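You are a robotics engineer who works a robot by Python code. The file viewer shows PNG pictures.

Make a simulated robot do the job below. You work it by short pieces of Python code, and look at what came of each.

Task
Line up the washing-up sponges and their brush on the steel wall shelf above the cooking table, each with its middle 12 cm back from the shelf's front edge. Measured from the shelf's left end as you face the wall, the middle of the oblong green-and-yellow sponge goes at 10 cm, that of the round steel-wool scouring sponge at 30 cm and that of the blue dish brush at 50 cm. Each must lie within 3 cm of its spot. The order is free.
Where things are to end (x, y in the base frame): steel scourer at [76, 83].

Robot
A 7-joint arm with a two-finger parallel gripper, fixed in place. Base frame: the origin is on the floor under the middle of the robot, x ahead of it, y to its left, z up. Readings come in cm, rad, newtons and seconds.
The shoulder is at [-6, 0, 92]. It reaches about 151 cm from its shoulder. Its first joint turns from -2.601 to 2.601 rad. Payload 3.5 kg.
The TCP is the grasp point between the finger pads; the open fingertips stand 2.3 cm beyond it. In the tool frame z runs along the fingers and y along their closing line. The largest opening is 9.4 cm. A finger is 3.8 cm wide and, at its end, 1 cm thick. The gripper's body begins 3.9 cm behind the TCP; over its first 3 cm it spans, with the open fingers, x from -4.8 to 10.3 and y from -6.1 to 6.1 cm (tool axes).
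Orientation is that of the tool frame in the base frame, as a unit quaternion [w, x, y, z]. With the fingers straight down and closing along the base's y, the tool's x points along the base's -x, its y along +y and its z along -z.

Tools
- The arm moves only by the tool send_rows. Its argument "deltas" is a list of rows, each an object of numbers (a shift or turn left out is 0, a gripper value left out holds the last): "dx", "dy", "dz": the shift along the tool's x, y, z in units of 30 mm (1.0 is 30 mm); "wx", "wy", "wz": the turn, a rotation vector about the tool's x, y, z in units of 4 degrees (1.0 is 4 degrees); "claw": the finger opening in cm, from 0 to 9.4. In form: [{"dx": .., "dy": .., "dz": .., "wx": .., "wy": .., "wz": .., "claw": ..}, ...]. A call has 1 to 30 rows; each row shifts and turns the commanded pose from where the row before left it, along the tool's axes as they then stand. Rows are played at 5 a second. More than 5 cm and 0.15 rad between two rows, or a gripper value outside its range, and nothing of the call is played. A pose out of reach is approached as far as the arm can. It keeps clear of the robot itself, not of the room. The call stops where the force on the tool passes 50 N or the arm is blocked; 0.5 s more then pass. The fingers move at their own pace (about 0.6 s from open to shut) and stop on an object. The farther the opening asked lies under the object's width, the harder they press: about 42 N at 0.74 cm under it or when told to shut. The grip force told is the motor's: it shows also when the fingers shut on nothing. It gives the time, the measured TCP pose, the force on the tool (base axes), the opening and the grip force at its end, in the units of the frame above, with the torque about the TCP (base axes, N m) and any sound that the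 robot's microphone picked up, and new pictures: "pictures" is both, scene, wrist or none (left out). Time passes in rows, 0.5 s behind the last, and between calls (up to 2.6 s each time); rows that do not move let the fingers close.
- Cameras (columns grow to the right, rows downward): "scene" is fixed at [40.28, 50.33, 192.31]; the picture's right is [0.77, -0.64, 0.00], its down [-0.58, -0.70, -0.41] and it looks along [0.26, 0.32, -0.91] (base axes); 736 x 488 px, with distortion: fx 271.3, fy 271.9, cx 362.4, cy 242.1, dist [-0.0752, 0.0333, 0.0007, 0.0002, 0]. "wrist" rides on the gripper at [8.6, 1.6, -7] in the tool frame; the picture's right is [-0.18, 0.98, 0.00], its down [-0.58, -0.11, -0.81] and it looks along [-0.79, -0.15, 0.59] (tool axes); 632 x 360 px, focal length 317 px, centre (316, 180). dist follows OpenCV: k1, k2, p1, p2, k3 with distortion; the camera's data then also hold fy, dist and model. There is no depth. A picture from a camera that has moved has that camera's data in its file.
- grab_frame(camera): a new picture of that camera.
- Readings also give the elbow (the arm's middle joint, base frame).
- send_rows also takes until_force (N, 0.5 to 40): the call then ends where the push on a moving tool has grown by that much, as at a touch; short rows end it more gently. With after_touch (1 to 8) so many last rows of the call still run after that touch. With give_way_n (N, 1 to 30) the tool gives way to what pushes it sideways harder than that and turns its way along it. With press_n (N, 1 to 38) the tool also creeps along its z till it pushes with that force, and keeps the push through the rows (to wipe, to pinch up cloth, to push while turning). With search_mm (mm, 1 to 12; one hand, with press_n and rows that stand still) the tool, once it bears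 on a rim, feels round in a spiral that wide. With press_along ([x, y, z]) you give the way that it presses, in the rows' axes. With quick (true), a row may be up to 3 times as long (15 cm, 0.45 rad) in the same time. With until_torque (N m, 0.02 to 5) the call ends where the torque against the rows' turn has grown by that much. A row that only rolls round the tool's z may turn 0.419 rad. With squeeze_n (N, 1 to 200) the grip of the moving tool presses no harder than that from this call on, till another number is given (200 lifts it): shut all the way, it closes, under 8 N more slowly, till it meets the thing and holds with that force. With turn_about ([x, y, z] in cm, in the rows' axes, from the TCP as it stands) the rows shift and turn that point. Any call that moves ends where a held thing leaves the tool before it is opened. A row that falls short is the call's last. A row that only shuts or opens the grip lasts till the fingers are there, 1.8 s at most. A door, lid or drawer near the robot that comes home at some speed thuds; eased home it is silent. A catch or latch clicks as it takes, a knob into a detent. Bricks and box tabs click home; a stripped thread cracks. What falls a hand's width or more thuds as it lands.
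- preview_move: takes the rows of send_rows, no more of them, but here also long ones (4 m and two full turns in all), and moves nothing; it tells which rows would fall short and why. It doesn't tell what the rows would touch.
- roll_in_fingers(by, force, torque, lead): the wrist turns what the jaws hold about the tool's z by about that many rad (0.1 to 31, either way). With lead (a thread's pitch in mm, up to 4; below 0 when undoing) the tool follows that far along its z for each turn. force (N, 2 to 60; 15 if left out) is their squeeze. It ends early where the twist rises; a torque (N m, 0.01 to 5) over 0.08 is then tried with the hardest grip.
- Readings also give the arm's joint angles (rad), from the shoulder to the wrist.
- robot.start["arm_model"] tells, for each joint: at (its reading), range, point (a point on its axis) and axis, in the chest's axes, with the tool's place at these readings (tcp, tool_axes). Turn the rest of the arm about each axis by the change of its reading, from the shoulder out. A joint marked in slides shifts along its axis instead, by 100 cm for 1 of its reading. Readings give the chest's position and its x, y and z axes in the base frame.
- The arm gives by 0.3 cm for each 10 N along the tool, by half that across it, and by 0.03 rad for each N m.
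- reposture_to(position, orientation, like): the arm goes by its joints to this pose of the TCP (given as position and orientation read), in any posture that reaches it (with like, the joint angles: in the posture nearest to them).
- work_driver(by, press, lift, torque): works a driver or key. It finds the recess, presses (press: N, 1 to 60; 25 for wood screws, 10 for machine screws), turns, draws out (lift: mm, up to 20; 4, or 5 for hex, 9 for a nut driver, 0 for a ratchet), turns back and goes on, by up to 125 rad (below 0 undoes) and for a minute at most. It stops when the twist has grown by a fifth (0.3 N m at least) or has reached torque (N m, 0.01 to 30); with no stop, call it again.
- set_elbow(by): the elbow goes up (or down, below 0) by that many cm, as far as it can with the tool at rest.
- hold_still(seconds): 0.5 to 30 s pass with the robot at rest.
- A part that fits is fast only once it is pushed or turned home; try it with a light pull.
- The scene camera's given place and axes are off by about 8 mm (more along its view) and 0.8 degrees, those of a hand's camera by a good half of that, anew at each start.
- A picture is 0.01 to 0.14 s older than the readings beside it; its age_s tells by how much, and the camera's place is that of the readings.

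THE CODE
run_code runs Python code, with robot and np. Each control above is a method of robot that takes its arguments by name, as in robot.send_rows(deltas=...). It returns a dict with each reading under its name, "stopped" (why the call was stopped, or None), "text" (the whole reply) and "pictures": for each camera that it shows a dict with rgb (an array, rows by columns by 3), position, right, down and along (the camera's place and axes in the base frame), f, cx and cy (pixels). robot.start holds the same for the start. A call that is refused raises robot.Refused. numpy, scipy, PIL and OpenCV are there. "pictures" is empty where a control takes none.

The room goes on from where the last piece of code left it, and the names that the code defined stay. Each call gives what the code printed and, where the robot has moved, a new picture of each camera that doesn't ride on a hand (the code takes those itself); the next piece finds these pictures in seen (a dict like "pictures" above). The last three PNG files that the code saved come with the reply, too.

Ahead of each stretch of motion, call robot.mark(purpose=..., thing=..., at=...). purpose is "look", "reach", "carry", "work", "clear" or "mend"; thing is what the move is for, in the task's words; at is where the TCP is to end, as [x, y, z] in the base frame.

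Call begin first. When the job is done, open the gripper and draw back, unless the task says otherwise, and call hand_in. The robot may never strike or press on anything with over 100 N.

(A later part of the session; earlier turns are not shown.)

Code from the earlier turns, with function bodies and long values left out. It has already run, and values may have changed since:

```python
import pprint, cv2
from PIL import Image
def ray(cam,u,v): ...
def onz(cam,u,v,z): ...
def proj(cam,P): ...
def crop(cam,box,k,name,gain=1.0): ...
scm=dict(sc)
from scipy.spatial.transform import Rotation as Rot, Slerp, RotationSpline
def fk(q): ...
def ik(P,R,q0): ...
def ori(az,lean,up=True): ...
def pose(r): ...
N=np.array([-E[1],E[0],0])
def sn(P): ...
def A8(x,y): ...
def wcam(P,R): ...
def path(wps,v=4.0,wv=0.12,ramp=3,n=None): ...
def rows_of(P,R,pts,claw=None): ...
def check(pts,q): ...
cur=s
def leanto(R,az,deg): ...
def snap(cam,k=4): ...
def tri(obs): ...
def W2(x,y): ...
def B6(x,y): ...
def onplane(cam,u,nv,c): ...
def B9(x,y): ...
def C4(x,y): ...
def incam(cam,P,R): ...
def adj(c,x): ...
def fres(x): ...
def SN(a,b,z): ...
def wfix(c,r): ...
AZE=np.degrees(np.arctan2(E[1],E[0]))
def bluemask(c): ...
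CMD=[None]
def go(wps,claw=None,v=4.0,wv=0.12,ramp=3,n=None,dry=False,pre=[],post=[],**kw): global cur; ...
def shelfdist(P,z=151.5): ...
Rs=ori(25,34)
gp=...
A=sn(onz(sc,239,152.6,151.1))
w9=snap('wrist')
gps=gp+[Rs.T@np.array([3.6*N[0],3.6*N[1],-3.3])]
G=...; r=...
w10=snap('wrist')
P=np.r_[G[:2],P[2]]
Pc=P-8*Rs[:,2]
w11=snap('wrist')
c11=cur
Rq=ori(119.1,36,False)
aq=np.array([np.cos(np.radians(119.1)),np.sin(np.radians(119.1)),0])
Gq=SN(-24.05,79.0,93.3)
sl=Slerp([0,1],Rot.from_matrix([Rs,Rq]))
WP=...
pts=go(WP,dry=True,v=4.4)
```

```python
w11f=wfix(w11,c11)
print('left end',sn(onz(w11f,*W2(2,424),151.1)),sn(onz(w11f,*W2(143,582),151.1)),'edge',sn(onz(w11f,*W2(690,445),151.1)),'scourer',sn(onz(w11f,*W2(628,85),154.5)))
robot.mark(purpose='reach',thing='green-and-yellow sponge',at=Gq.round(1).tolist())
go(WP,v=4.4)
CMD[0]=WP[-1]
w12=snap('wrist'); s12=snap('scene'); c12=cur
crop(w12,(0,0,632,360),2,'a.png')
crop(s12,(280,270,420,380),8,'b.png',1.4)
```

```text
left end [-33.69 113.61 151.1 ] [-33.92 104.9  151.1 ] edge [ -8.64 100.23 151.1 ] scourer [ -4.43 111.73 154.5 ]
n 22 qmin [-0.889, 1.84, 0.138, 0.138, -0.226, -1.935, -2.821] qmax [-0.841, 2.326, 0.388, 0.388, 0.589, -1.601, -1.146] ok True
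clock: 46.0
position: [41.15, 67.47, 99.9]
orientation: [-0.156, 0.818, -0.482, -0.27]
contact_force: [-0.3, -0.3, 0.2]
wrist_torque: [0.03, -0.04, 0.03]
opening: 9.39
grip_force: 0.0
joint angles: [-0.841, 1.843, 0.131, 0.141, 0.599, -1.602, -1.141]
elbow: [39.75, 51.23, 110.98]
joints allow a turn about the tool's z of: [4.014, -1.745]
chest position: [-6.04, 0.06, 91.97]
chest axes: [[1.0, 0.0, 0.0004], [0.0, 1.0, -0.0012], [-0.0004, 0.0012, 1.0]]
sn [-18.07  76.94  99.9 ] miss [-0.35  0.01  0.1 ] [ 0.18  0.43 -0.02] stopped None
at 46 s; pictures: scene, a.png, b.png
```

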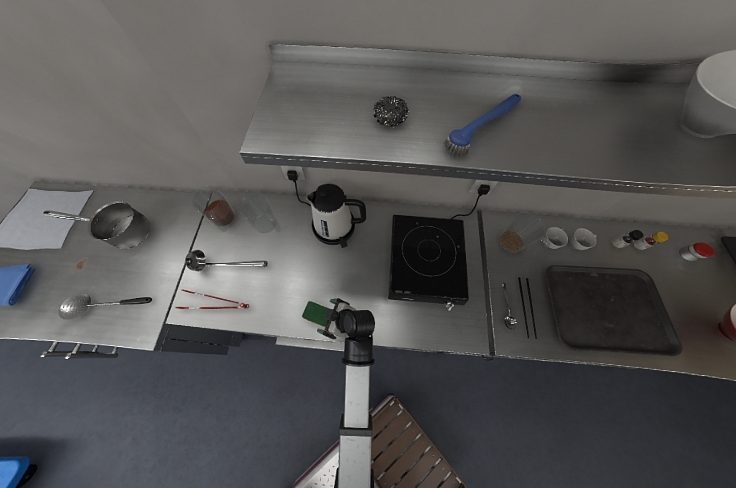

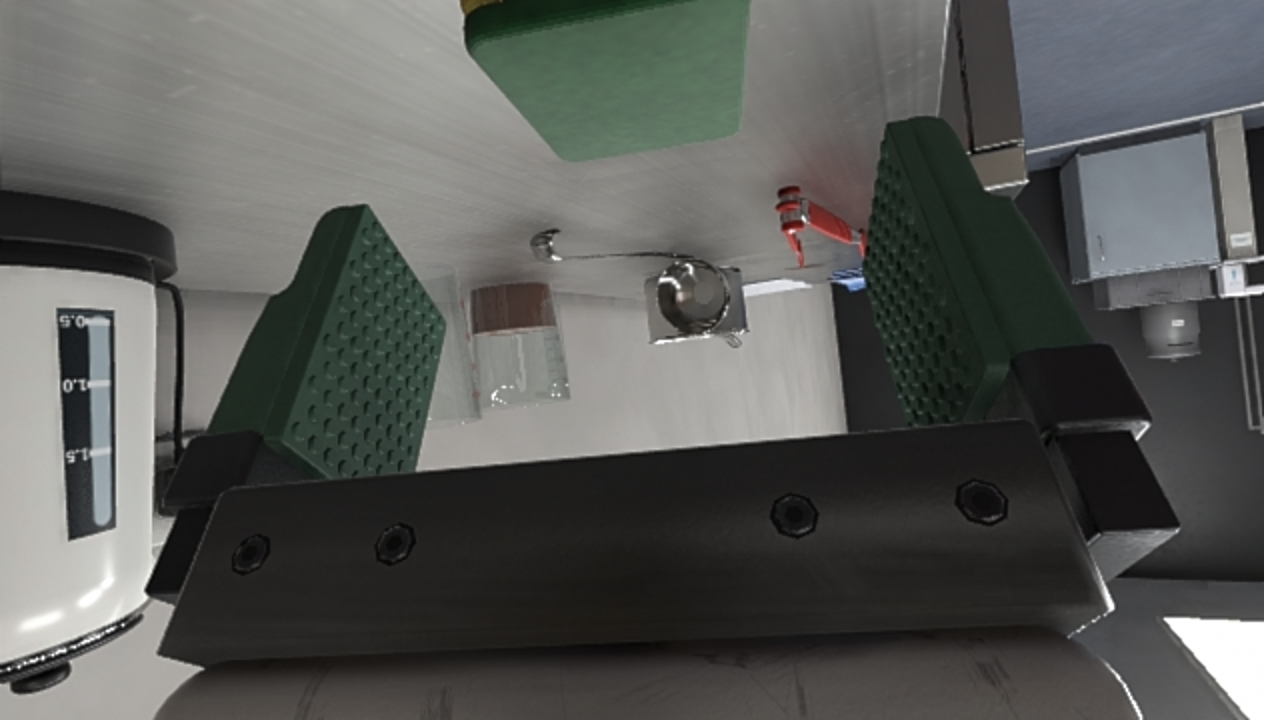

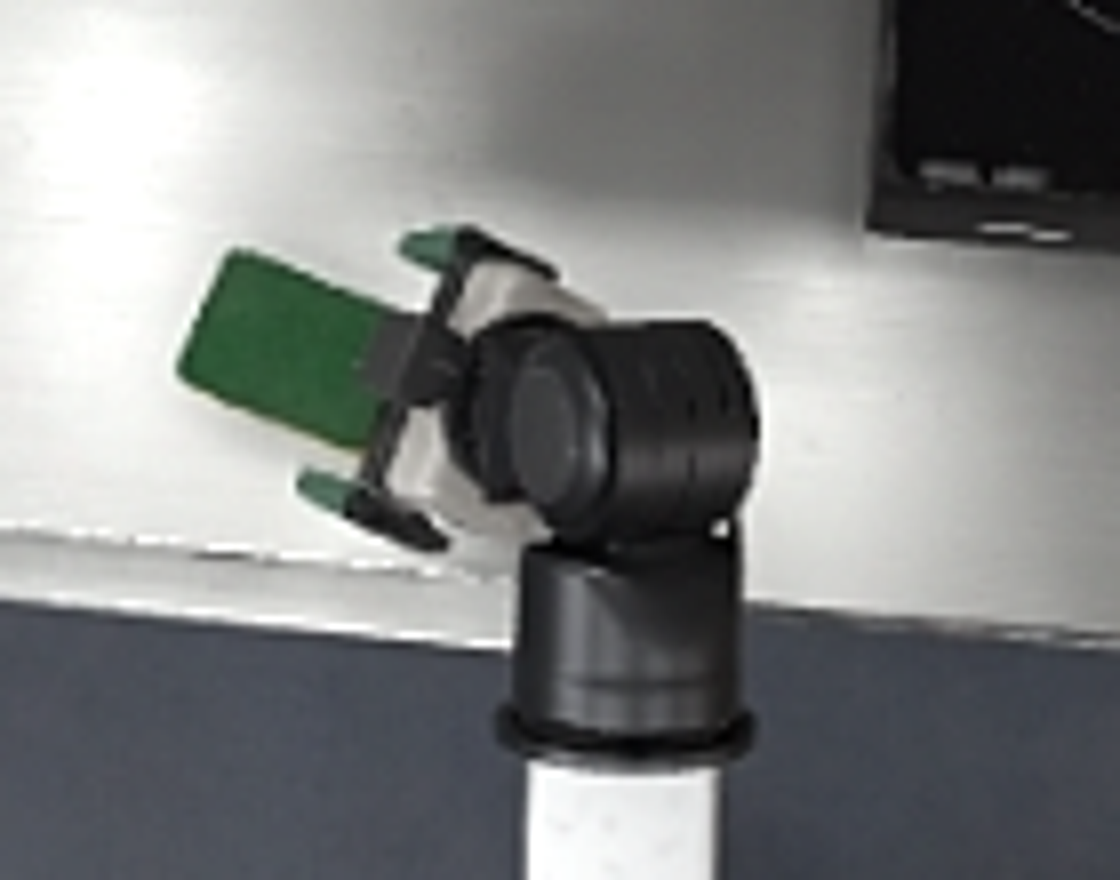

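```python
w12f=wfix(w12,c12)
for z in (92.6,93,93.4):
    Q=np.array([sn(onz(w12f,*W2(*u),z)) for u in [(462,45),(565,163),(739,134),(750,-10)]])
    d=(Q[1]-Q[0]+Q[2]-Q[3])/2
    print(z,Q[:,:2].tolist() and Q.mean(0),np.linalg.norm(d),np.linalg.norm(Q[1]-Q[2]),np.linalg.norm(Q[0]-Q[3]),np.degrees(np.arctan2(d[1],d[0]))+AZE)
```

```text
92.6 [-25.53  79.64  92.6 ] 9.49062116939659 6.699497637498416 6.817614111390684 118.98408597309222
93 [-24.64  79.28  93.  ] 9.017338270828498 6.365403840661391 6.477630024957793 118.98408597309216
93.4 [-23.74  78.91  93.4 ] 8.544055372260395 6.03131004382439 6.137645938524929 118.98408597309219
at 46 s; pictures: none, as the robot has not moved
```

```python
Gq=SN(-23.95,79.25,93.2)
robot.mark(purpose='reach',thing='green-and-yellow sponge',at=Gq.round(1).tolist())
go([(Gq,Rq)],v=2.5,ramp=3,post=[dict(claw=0),{}],squeeze_n=12)
CMD[0]=(Gq,Rq)
w13=snap('wrist'); s13=snap('scene'); c13=cur
crop(w13,(0,0,632,360),2,'a.png')
Rr=ori(AZE+90,36,False)
WP=[(SN(-24,80,106),ori(108,36,False)),(SN(-24.1,83,137),ori(66,36,False)),(SN(-24.2,87.5,153.5),ori(49,36,False)),(SN(-24.2,97,161),Rr),(SN(-24.2,106.5,159.3),Rr),(SN(-24.2,111.8,155.7),Rr)]
pts=go(WP,dry=True,v=4.3)
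gps=gp+[Rr.T@np.array([5.2*N[0],5.2*N[1],-3.4])]
print([round(float(min(shelfdist(p+r@b,151.1) for b in gps)),1) for p,r in pts])
```

```text
n 6 qmin [-0.915, 1.755, 0.138, 0.138, 0.572, -1.591, -1.145] qmax [-0.848, 1.833, 0.143, 0.143, 0.588, -1.49, -1.133] ok True
clock: 51.9
position: [38.17, 73.53, 93.51]
orientation: [-0.156, 0.819, -0.483, -0.269]
contact_force: [-0.4, -0.2, 2.2]
mean force: [0.23, -0.66, 2.37]
wrist_torque: [0.01, 0.0, 0.02]
opening: 4.75
grip_force: 7.0
joint angles: [-0.918, 1.759, 0.138, 0.148, 0.576, -1.491, -1.126]
elbow: [37.19, 56.83, 105.44]
joints allow a turn about the tool's z of: [4.014, -1.745]
chest position: [-6.04, 0.06, 91.97]
chest axes: [[1.0, 0.0, 0.0004], [0.0, 1.0, -0.0012], [-0.0004, 0.0012, 1.0]]
sn [-24.44  79.16  93.51] miss [-0.42  0.28  0.31] [ 0.07  0.32 -0.08] stopped None
n 23 qmin [-1.023, 1.772, 0.144, 0.144, -0.124, -1.691, -1.105] qmax [-0.916, 2.311, 0.394, 0.394, 0.566, -1.492, 0.158] ok True
NOT MOVED: every row is in reach
[48.9, 46.2, 42.2, 38.2, 34.3, 30.5, 26.8, 23.3, 20.2, 17.4, 15.4, 13.6, 11.6, 9.3, 7.7, 5.6, 5.0, 6.4, 6.2, 5.4, 3.9, 2.2, 1.2]
at 52 s; pictures: scene, a.png
```

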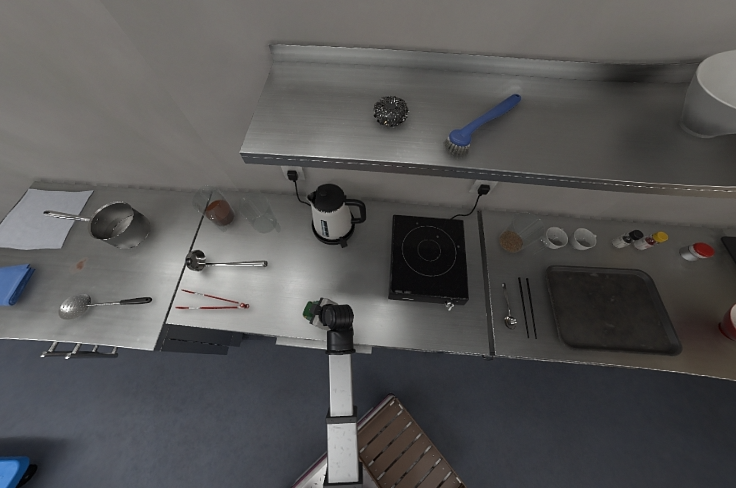

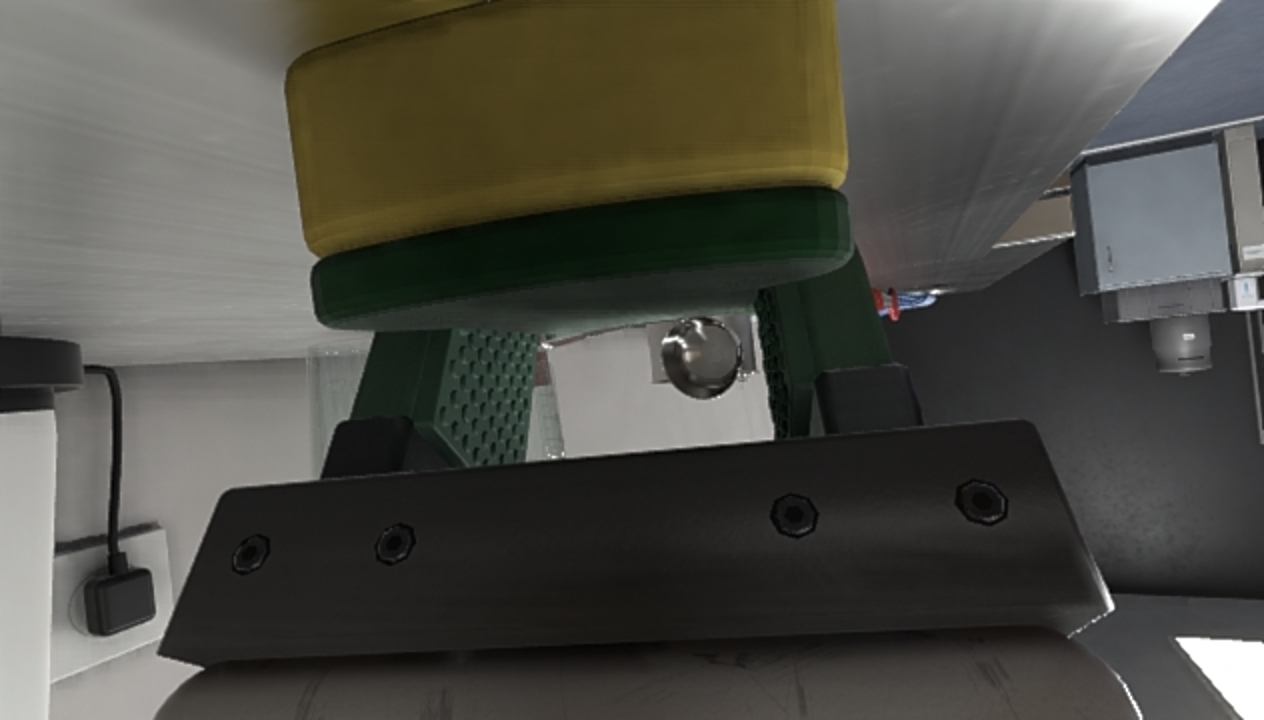

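```python
WP[-1]=(SN(-24.1,112.05,155.7),Rr)
robot.mark(purpose='carry',thing='green-and-yellow sponge',at=SN(-24.2,112,154.6).round(1).tolist())
r=go(WP,v=4.3)
if isinstance(r,dict) and r['stopped'] is None and r['opening']>2:
    CMD[0]=WP[-1]
    G=SN(-24.1,112.05,154.3)
    r=go([(G,Rr)],v=0.4,ramp=1,until_force=3)
    CMD[0]=(G,Rr) if r['stopped'] is None else None
w14=snap('wrist'); c14=cur
crop(w14,(0,0,632,360),2,'a.png')
```

```text
n 23 qmin [-1.023, 1.772, 0.144, 0.144, -0.125, -1.691, -1.105] qmax [-0.916, 2.311, 0.395, 0.395, 0.566, -1.492, 0.158] ok True
clock: 57.1
position: [61.46, 97.14, 155.82]
orientation: [0.285, -0.367, 0.877, 0.121]
contact_force: [0.7, -0.7, -0.4]
wrist_torque: [-0.02, 0.04, -0.02]
opening: 4.48
grip_force: 7.0
joint angles: [-0.977, 2.196, 0.393, 0.4, -0.106, -1.574, 0.15]
elbow: [50.04, 82.87, 164.2]
joints allow a turn about the tool's z of: [2.793, -3.142]
chest position: [-6.03, 0.11, 91.97]
chest axes: [[1.0, 0.0, 0.0003], [0.0, 1.0, -0.0017], [-0.0003, 0.0017, 1.0]]
sn [-24.44 112.32 155.82] miss [-0.05  0.43  0.12] [0.18 0.07 0.07] stopped None
n 4 qmin [-0.977, 2.185, 0.391, 0.391, -0.108, -1.572, 0.15] qmax [-0.977, 2.192, 0.394, 0.394, -0.108, -1.565, 0.151] ok True
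clock: 58.3
position: [61.57, 96.94, 154.56]
orientation: [0.285, -0.368, 0.877, 0.12]
contact_force: [0.4, -0.8, 2.3]
wrist_torque: [0.02, -0.02, 0.01]
opening: 4.5
grip_force: 8.4
joint angles: [-0.977, 2.189, 0.387, 0.396, -0.106, -1.566, 0.15]
elbow: [49.73, 82.41, 163.07]
joints allow a turn about the tool's z of: [2.793, -3.142]
chest position: [-6.03, 0.09, 91.97]
chest axes: [[1.0, 0.0, 0.0004], [0.0, 1.0, -0.0016], [-0.0004, 0.0016, 1.0]]
sn [-24.22 112.26 154.56] miss [0.06 0.23 0.26] [0.05 0.01 0.14] stopped None
at 58 s; pictures: scene, a.png
```

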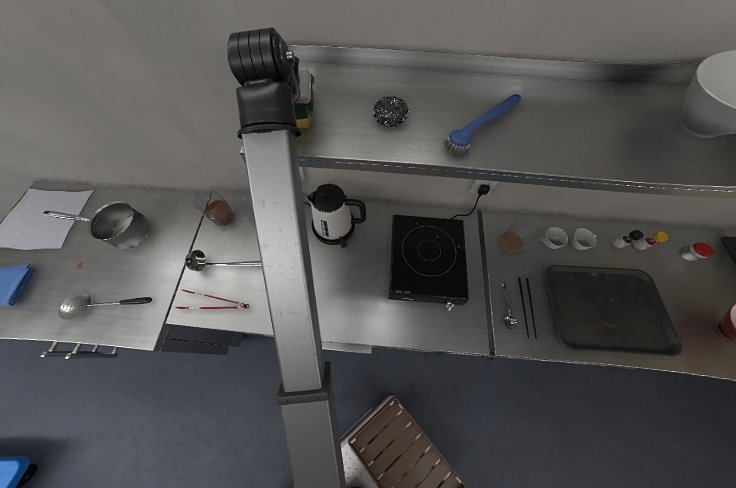

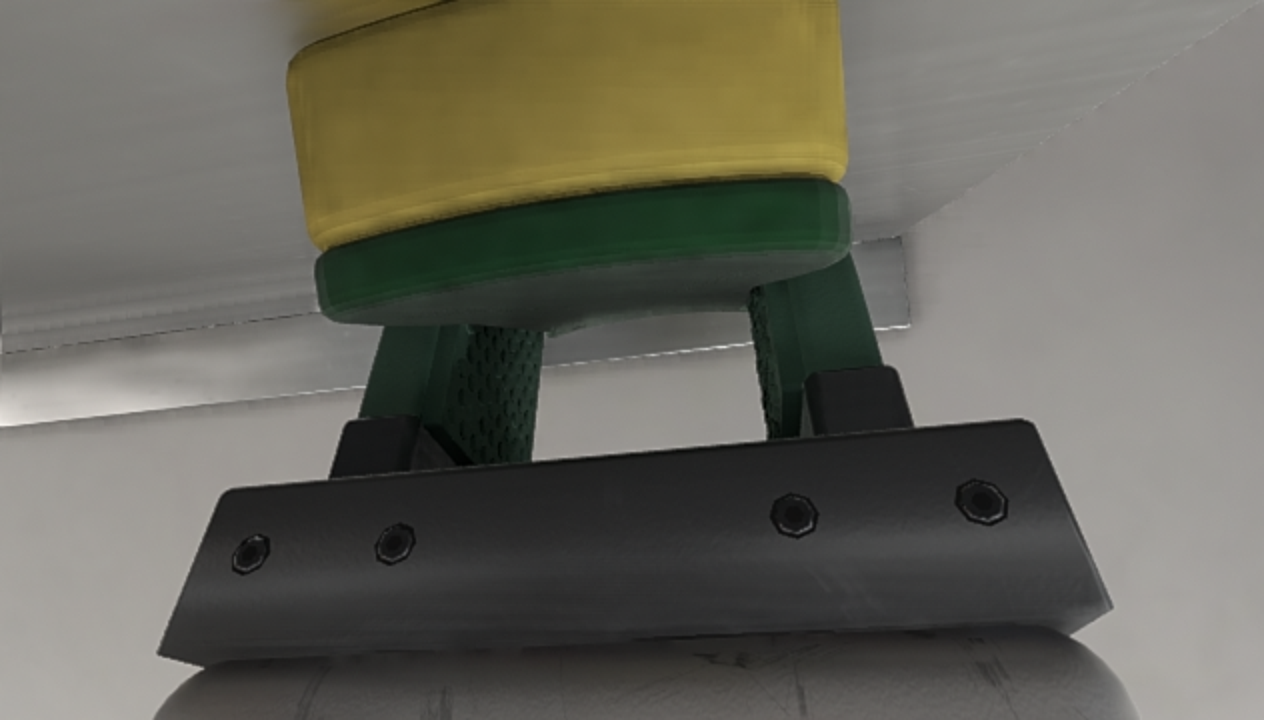

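```python
Pc=G-8*Rr[:,2]; Pe=SN(-24.1,91,162)
robot.mark(purpose='clear',thing='green-and-yellow sponge',at=Pe.round(1).tolist())
go([(Pc,Rr),(Pe,Rr)],v=3.5,ramp=3,pre=[dict(claw=9.4)])
CMD[0]=(Pe,Rr)
w15=snap('wrist'); s15=snap('scene',6); c15=cur
crop(w15,(0,0,632,360),2,'a.png')
im=np.array(crop(s15,(220,30,560,190),4,'b.png',1.3))
for a in (10,30,50):
    for z,col in ((0,(255,0,0)),(3,(255,255,0))):
        u=proj(s15,SN(A[0]+a,A[1]+12,151.1+z))[0]; cv2.drawMarker(im,(int((u[0]+.5-220)*4),int((u[1]+.5-30)*4)),col,cv2.MARKER_CROSS,12,2)
Image.fromarray(im).save('b.png')
Image.fromarray(np.clip(np.abs(s15['rgb'].astype(int)-scm['rgb'])*4,0,255).astype(np.uint8)).resize((1472,976)).save('c.png')
```

```text
n 10 qmin [-1.021, 2.193, 0.336, 0.336, -0.135, -1.719, 0.15] qmax [-0.978, 2.336, 0.395, 0.395, -0.108, -1.573, 0.166] ok True
clock: 61.8
position: [46.95, 81.84, 161.95]
orientation: [0.283, -0.366, 0.878, 0.123]
contact_force: [0.2, 0.7, 0.2]
wrist_torque: [-0.03, -0.01, -0.02]
opening: 9.4
grip_force: 0.0
joint angles: [-1.018, 2.337, 0.333, 0.34, -0.126, -1.716, 0.169]
elbow: [36.26, 68.09, 169.34]
joints allow a turn about the tool's z of: [2.793, -3.142]
chest position: [-6.04, 0.09, 91.97]
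chest axes: [[1.0, 0.0, 0.0004], [0.0, 1.0, -0.0015], [-0.0004, 0.0015, 1.0]]
sn [-24.03  91.24 161.95] miss [ 0.22  0.12 -0.05] [0.31 0.4  0.02] stopped None
at 62 s; pictures: scene, a.png, b.png, c.png
```

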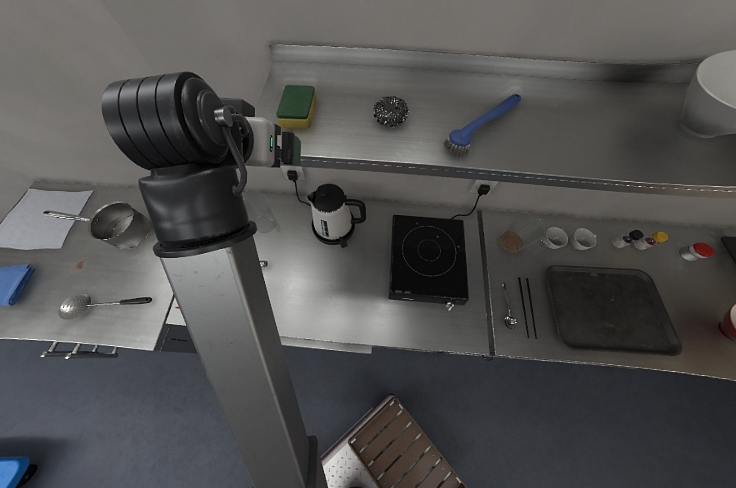

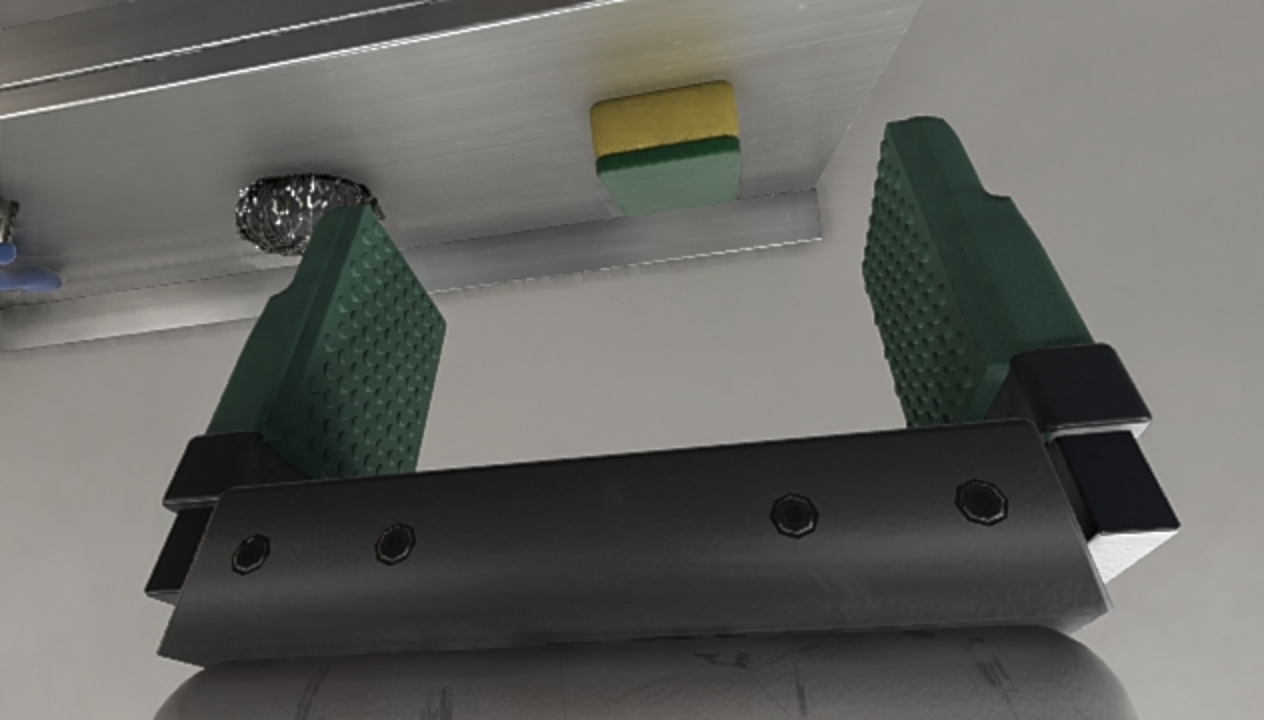

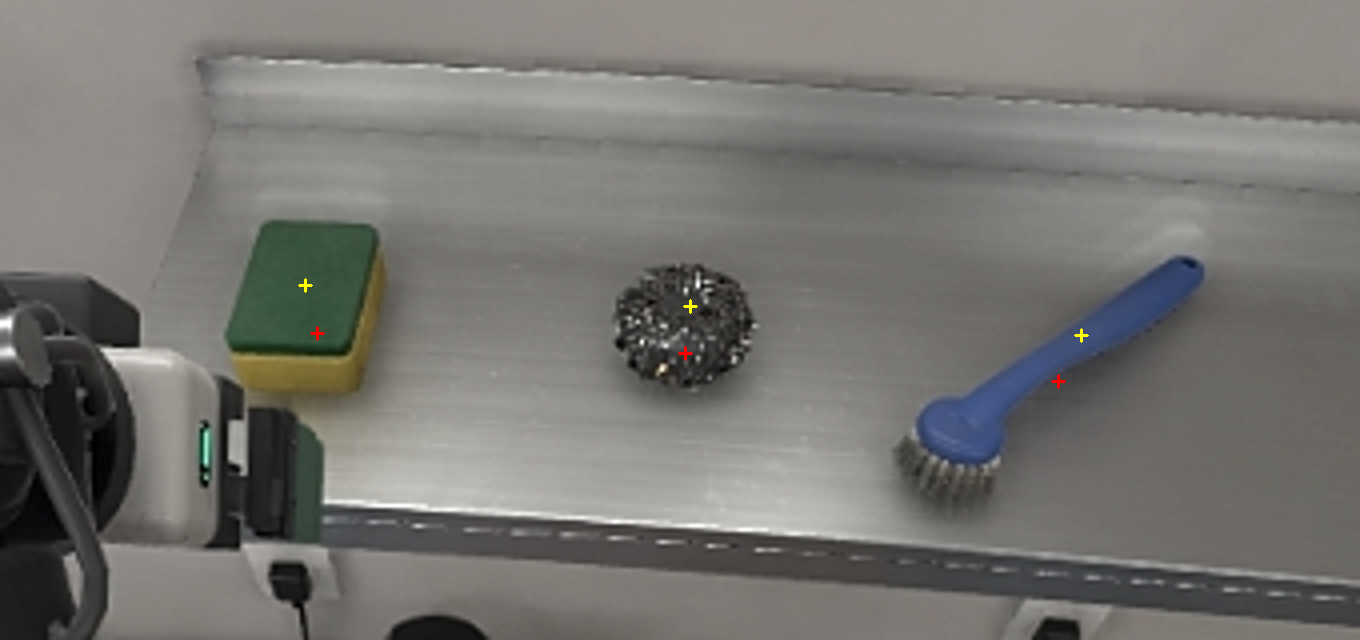

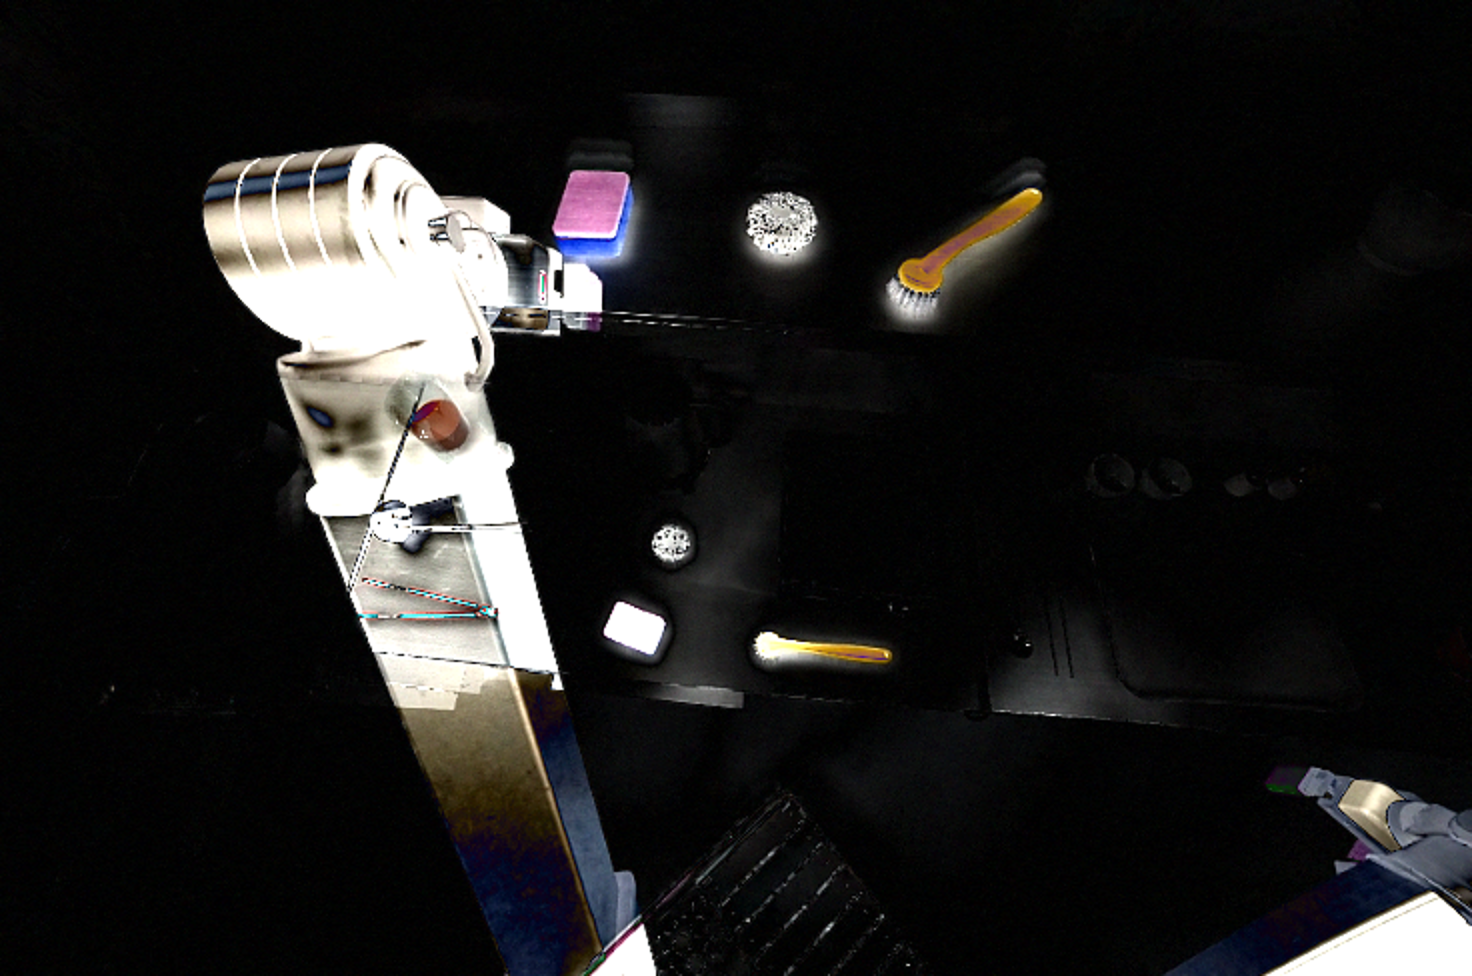

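Request:
hand_in()

```text
Handed in.
```

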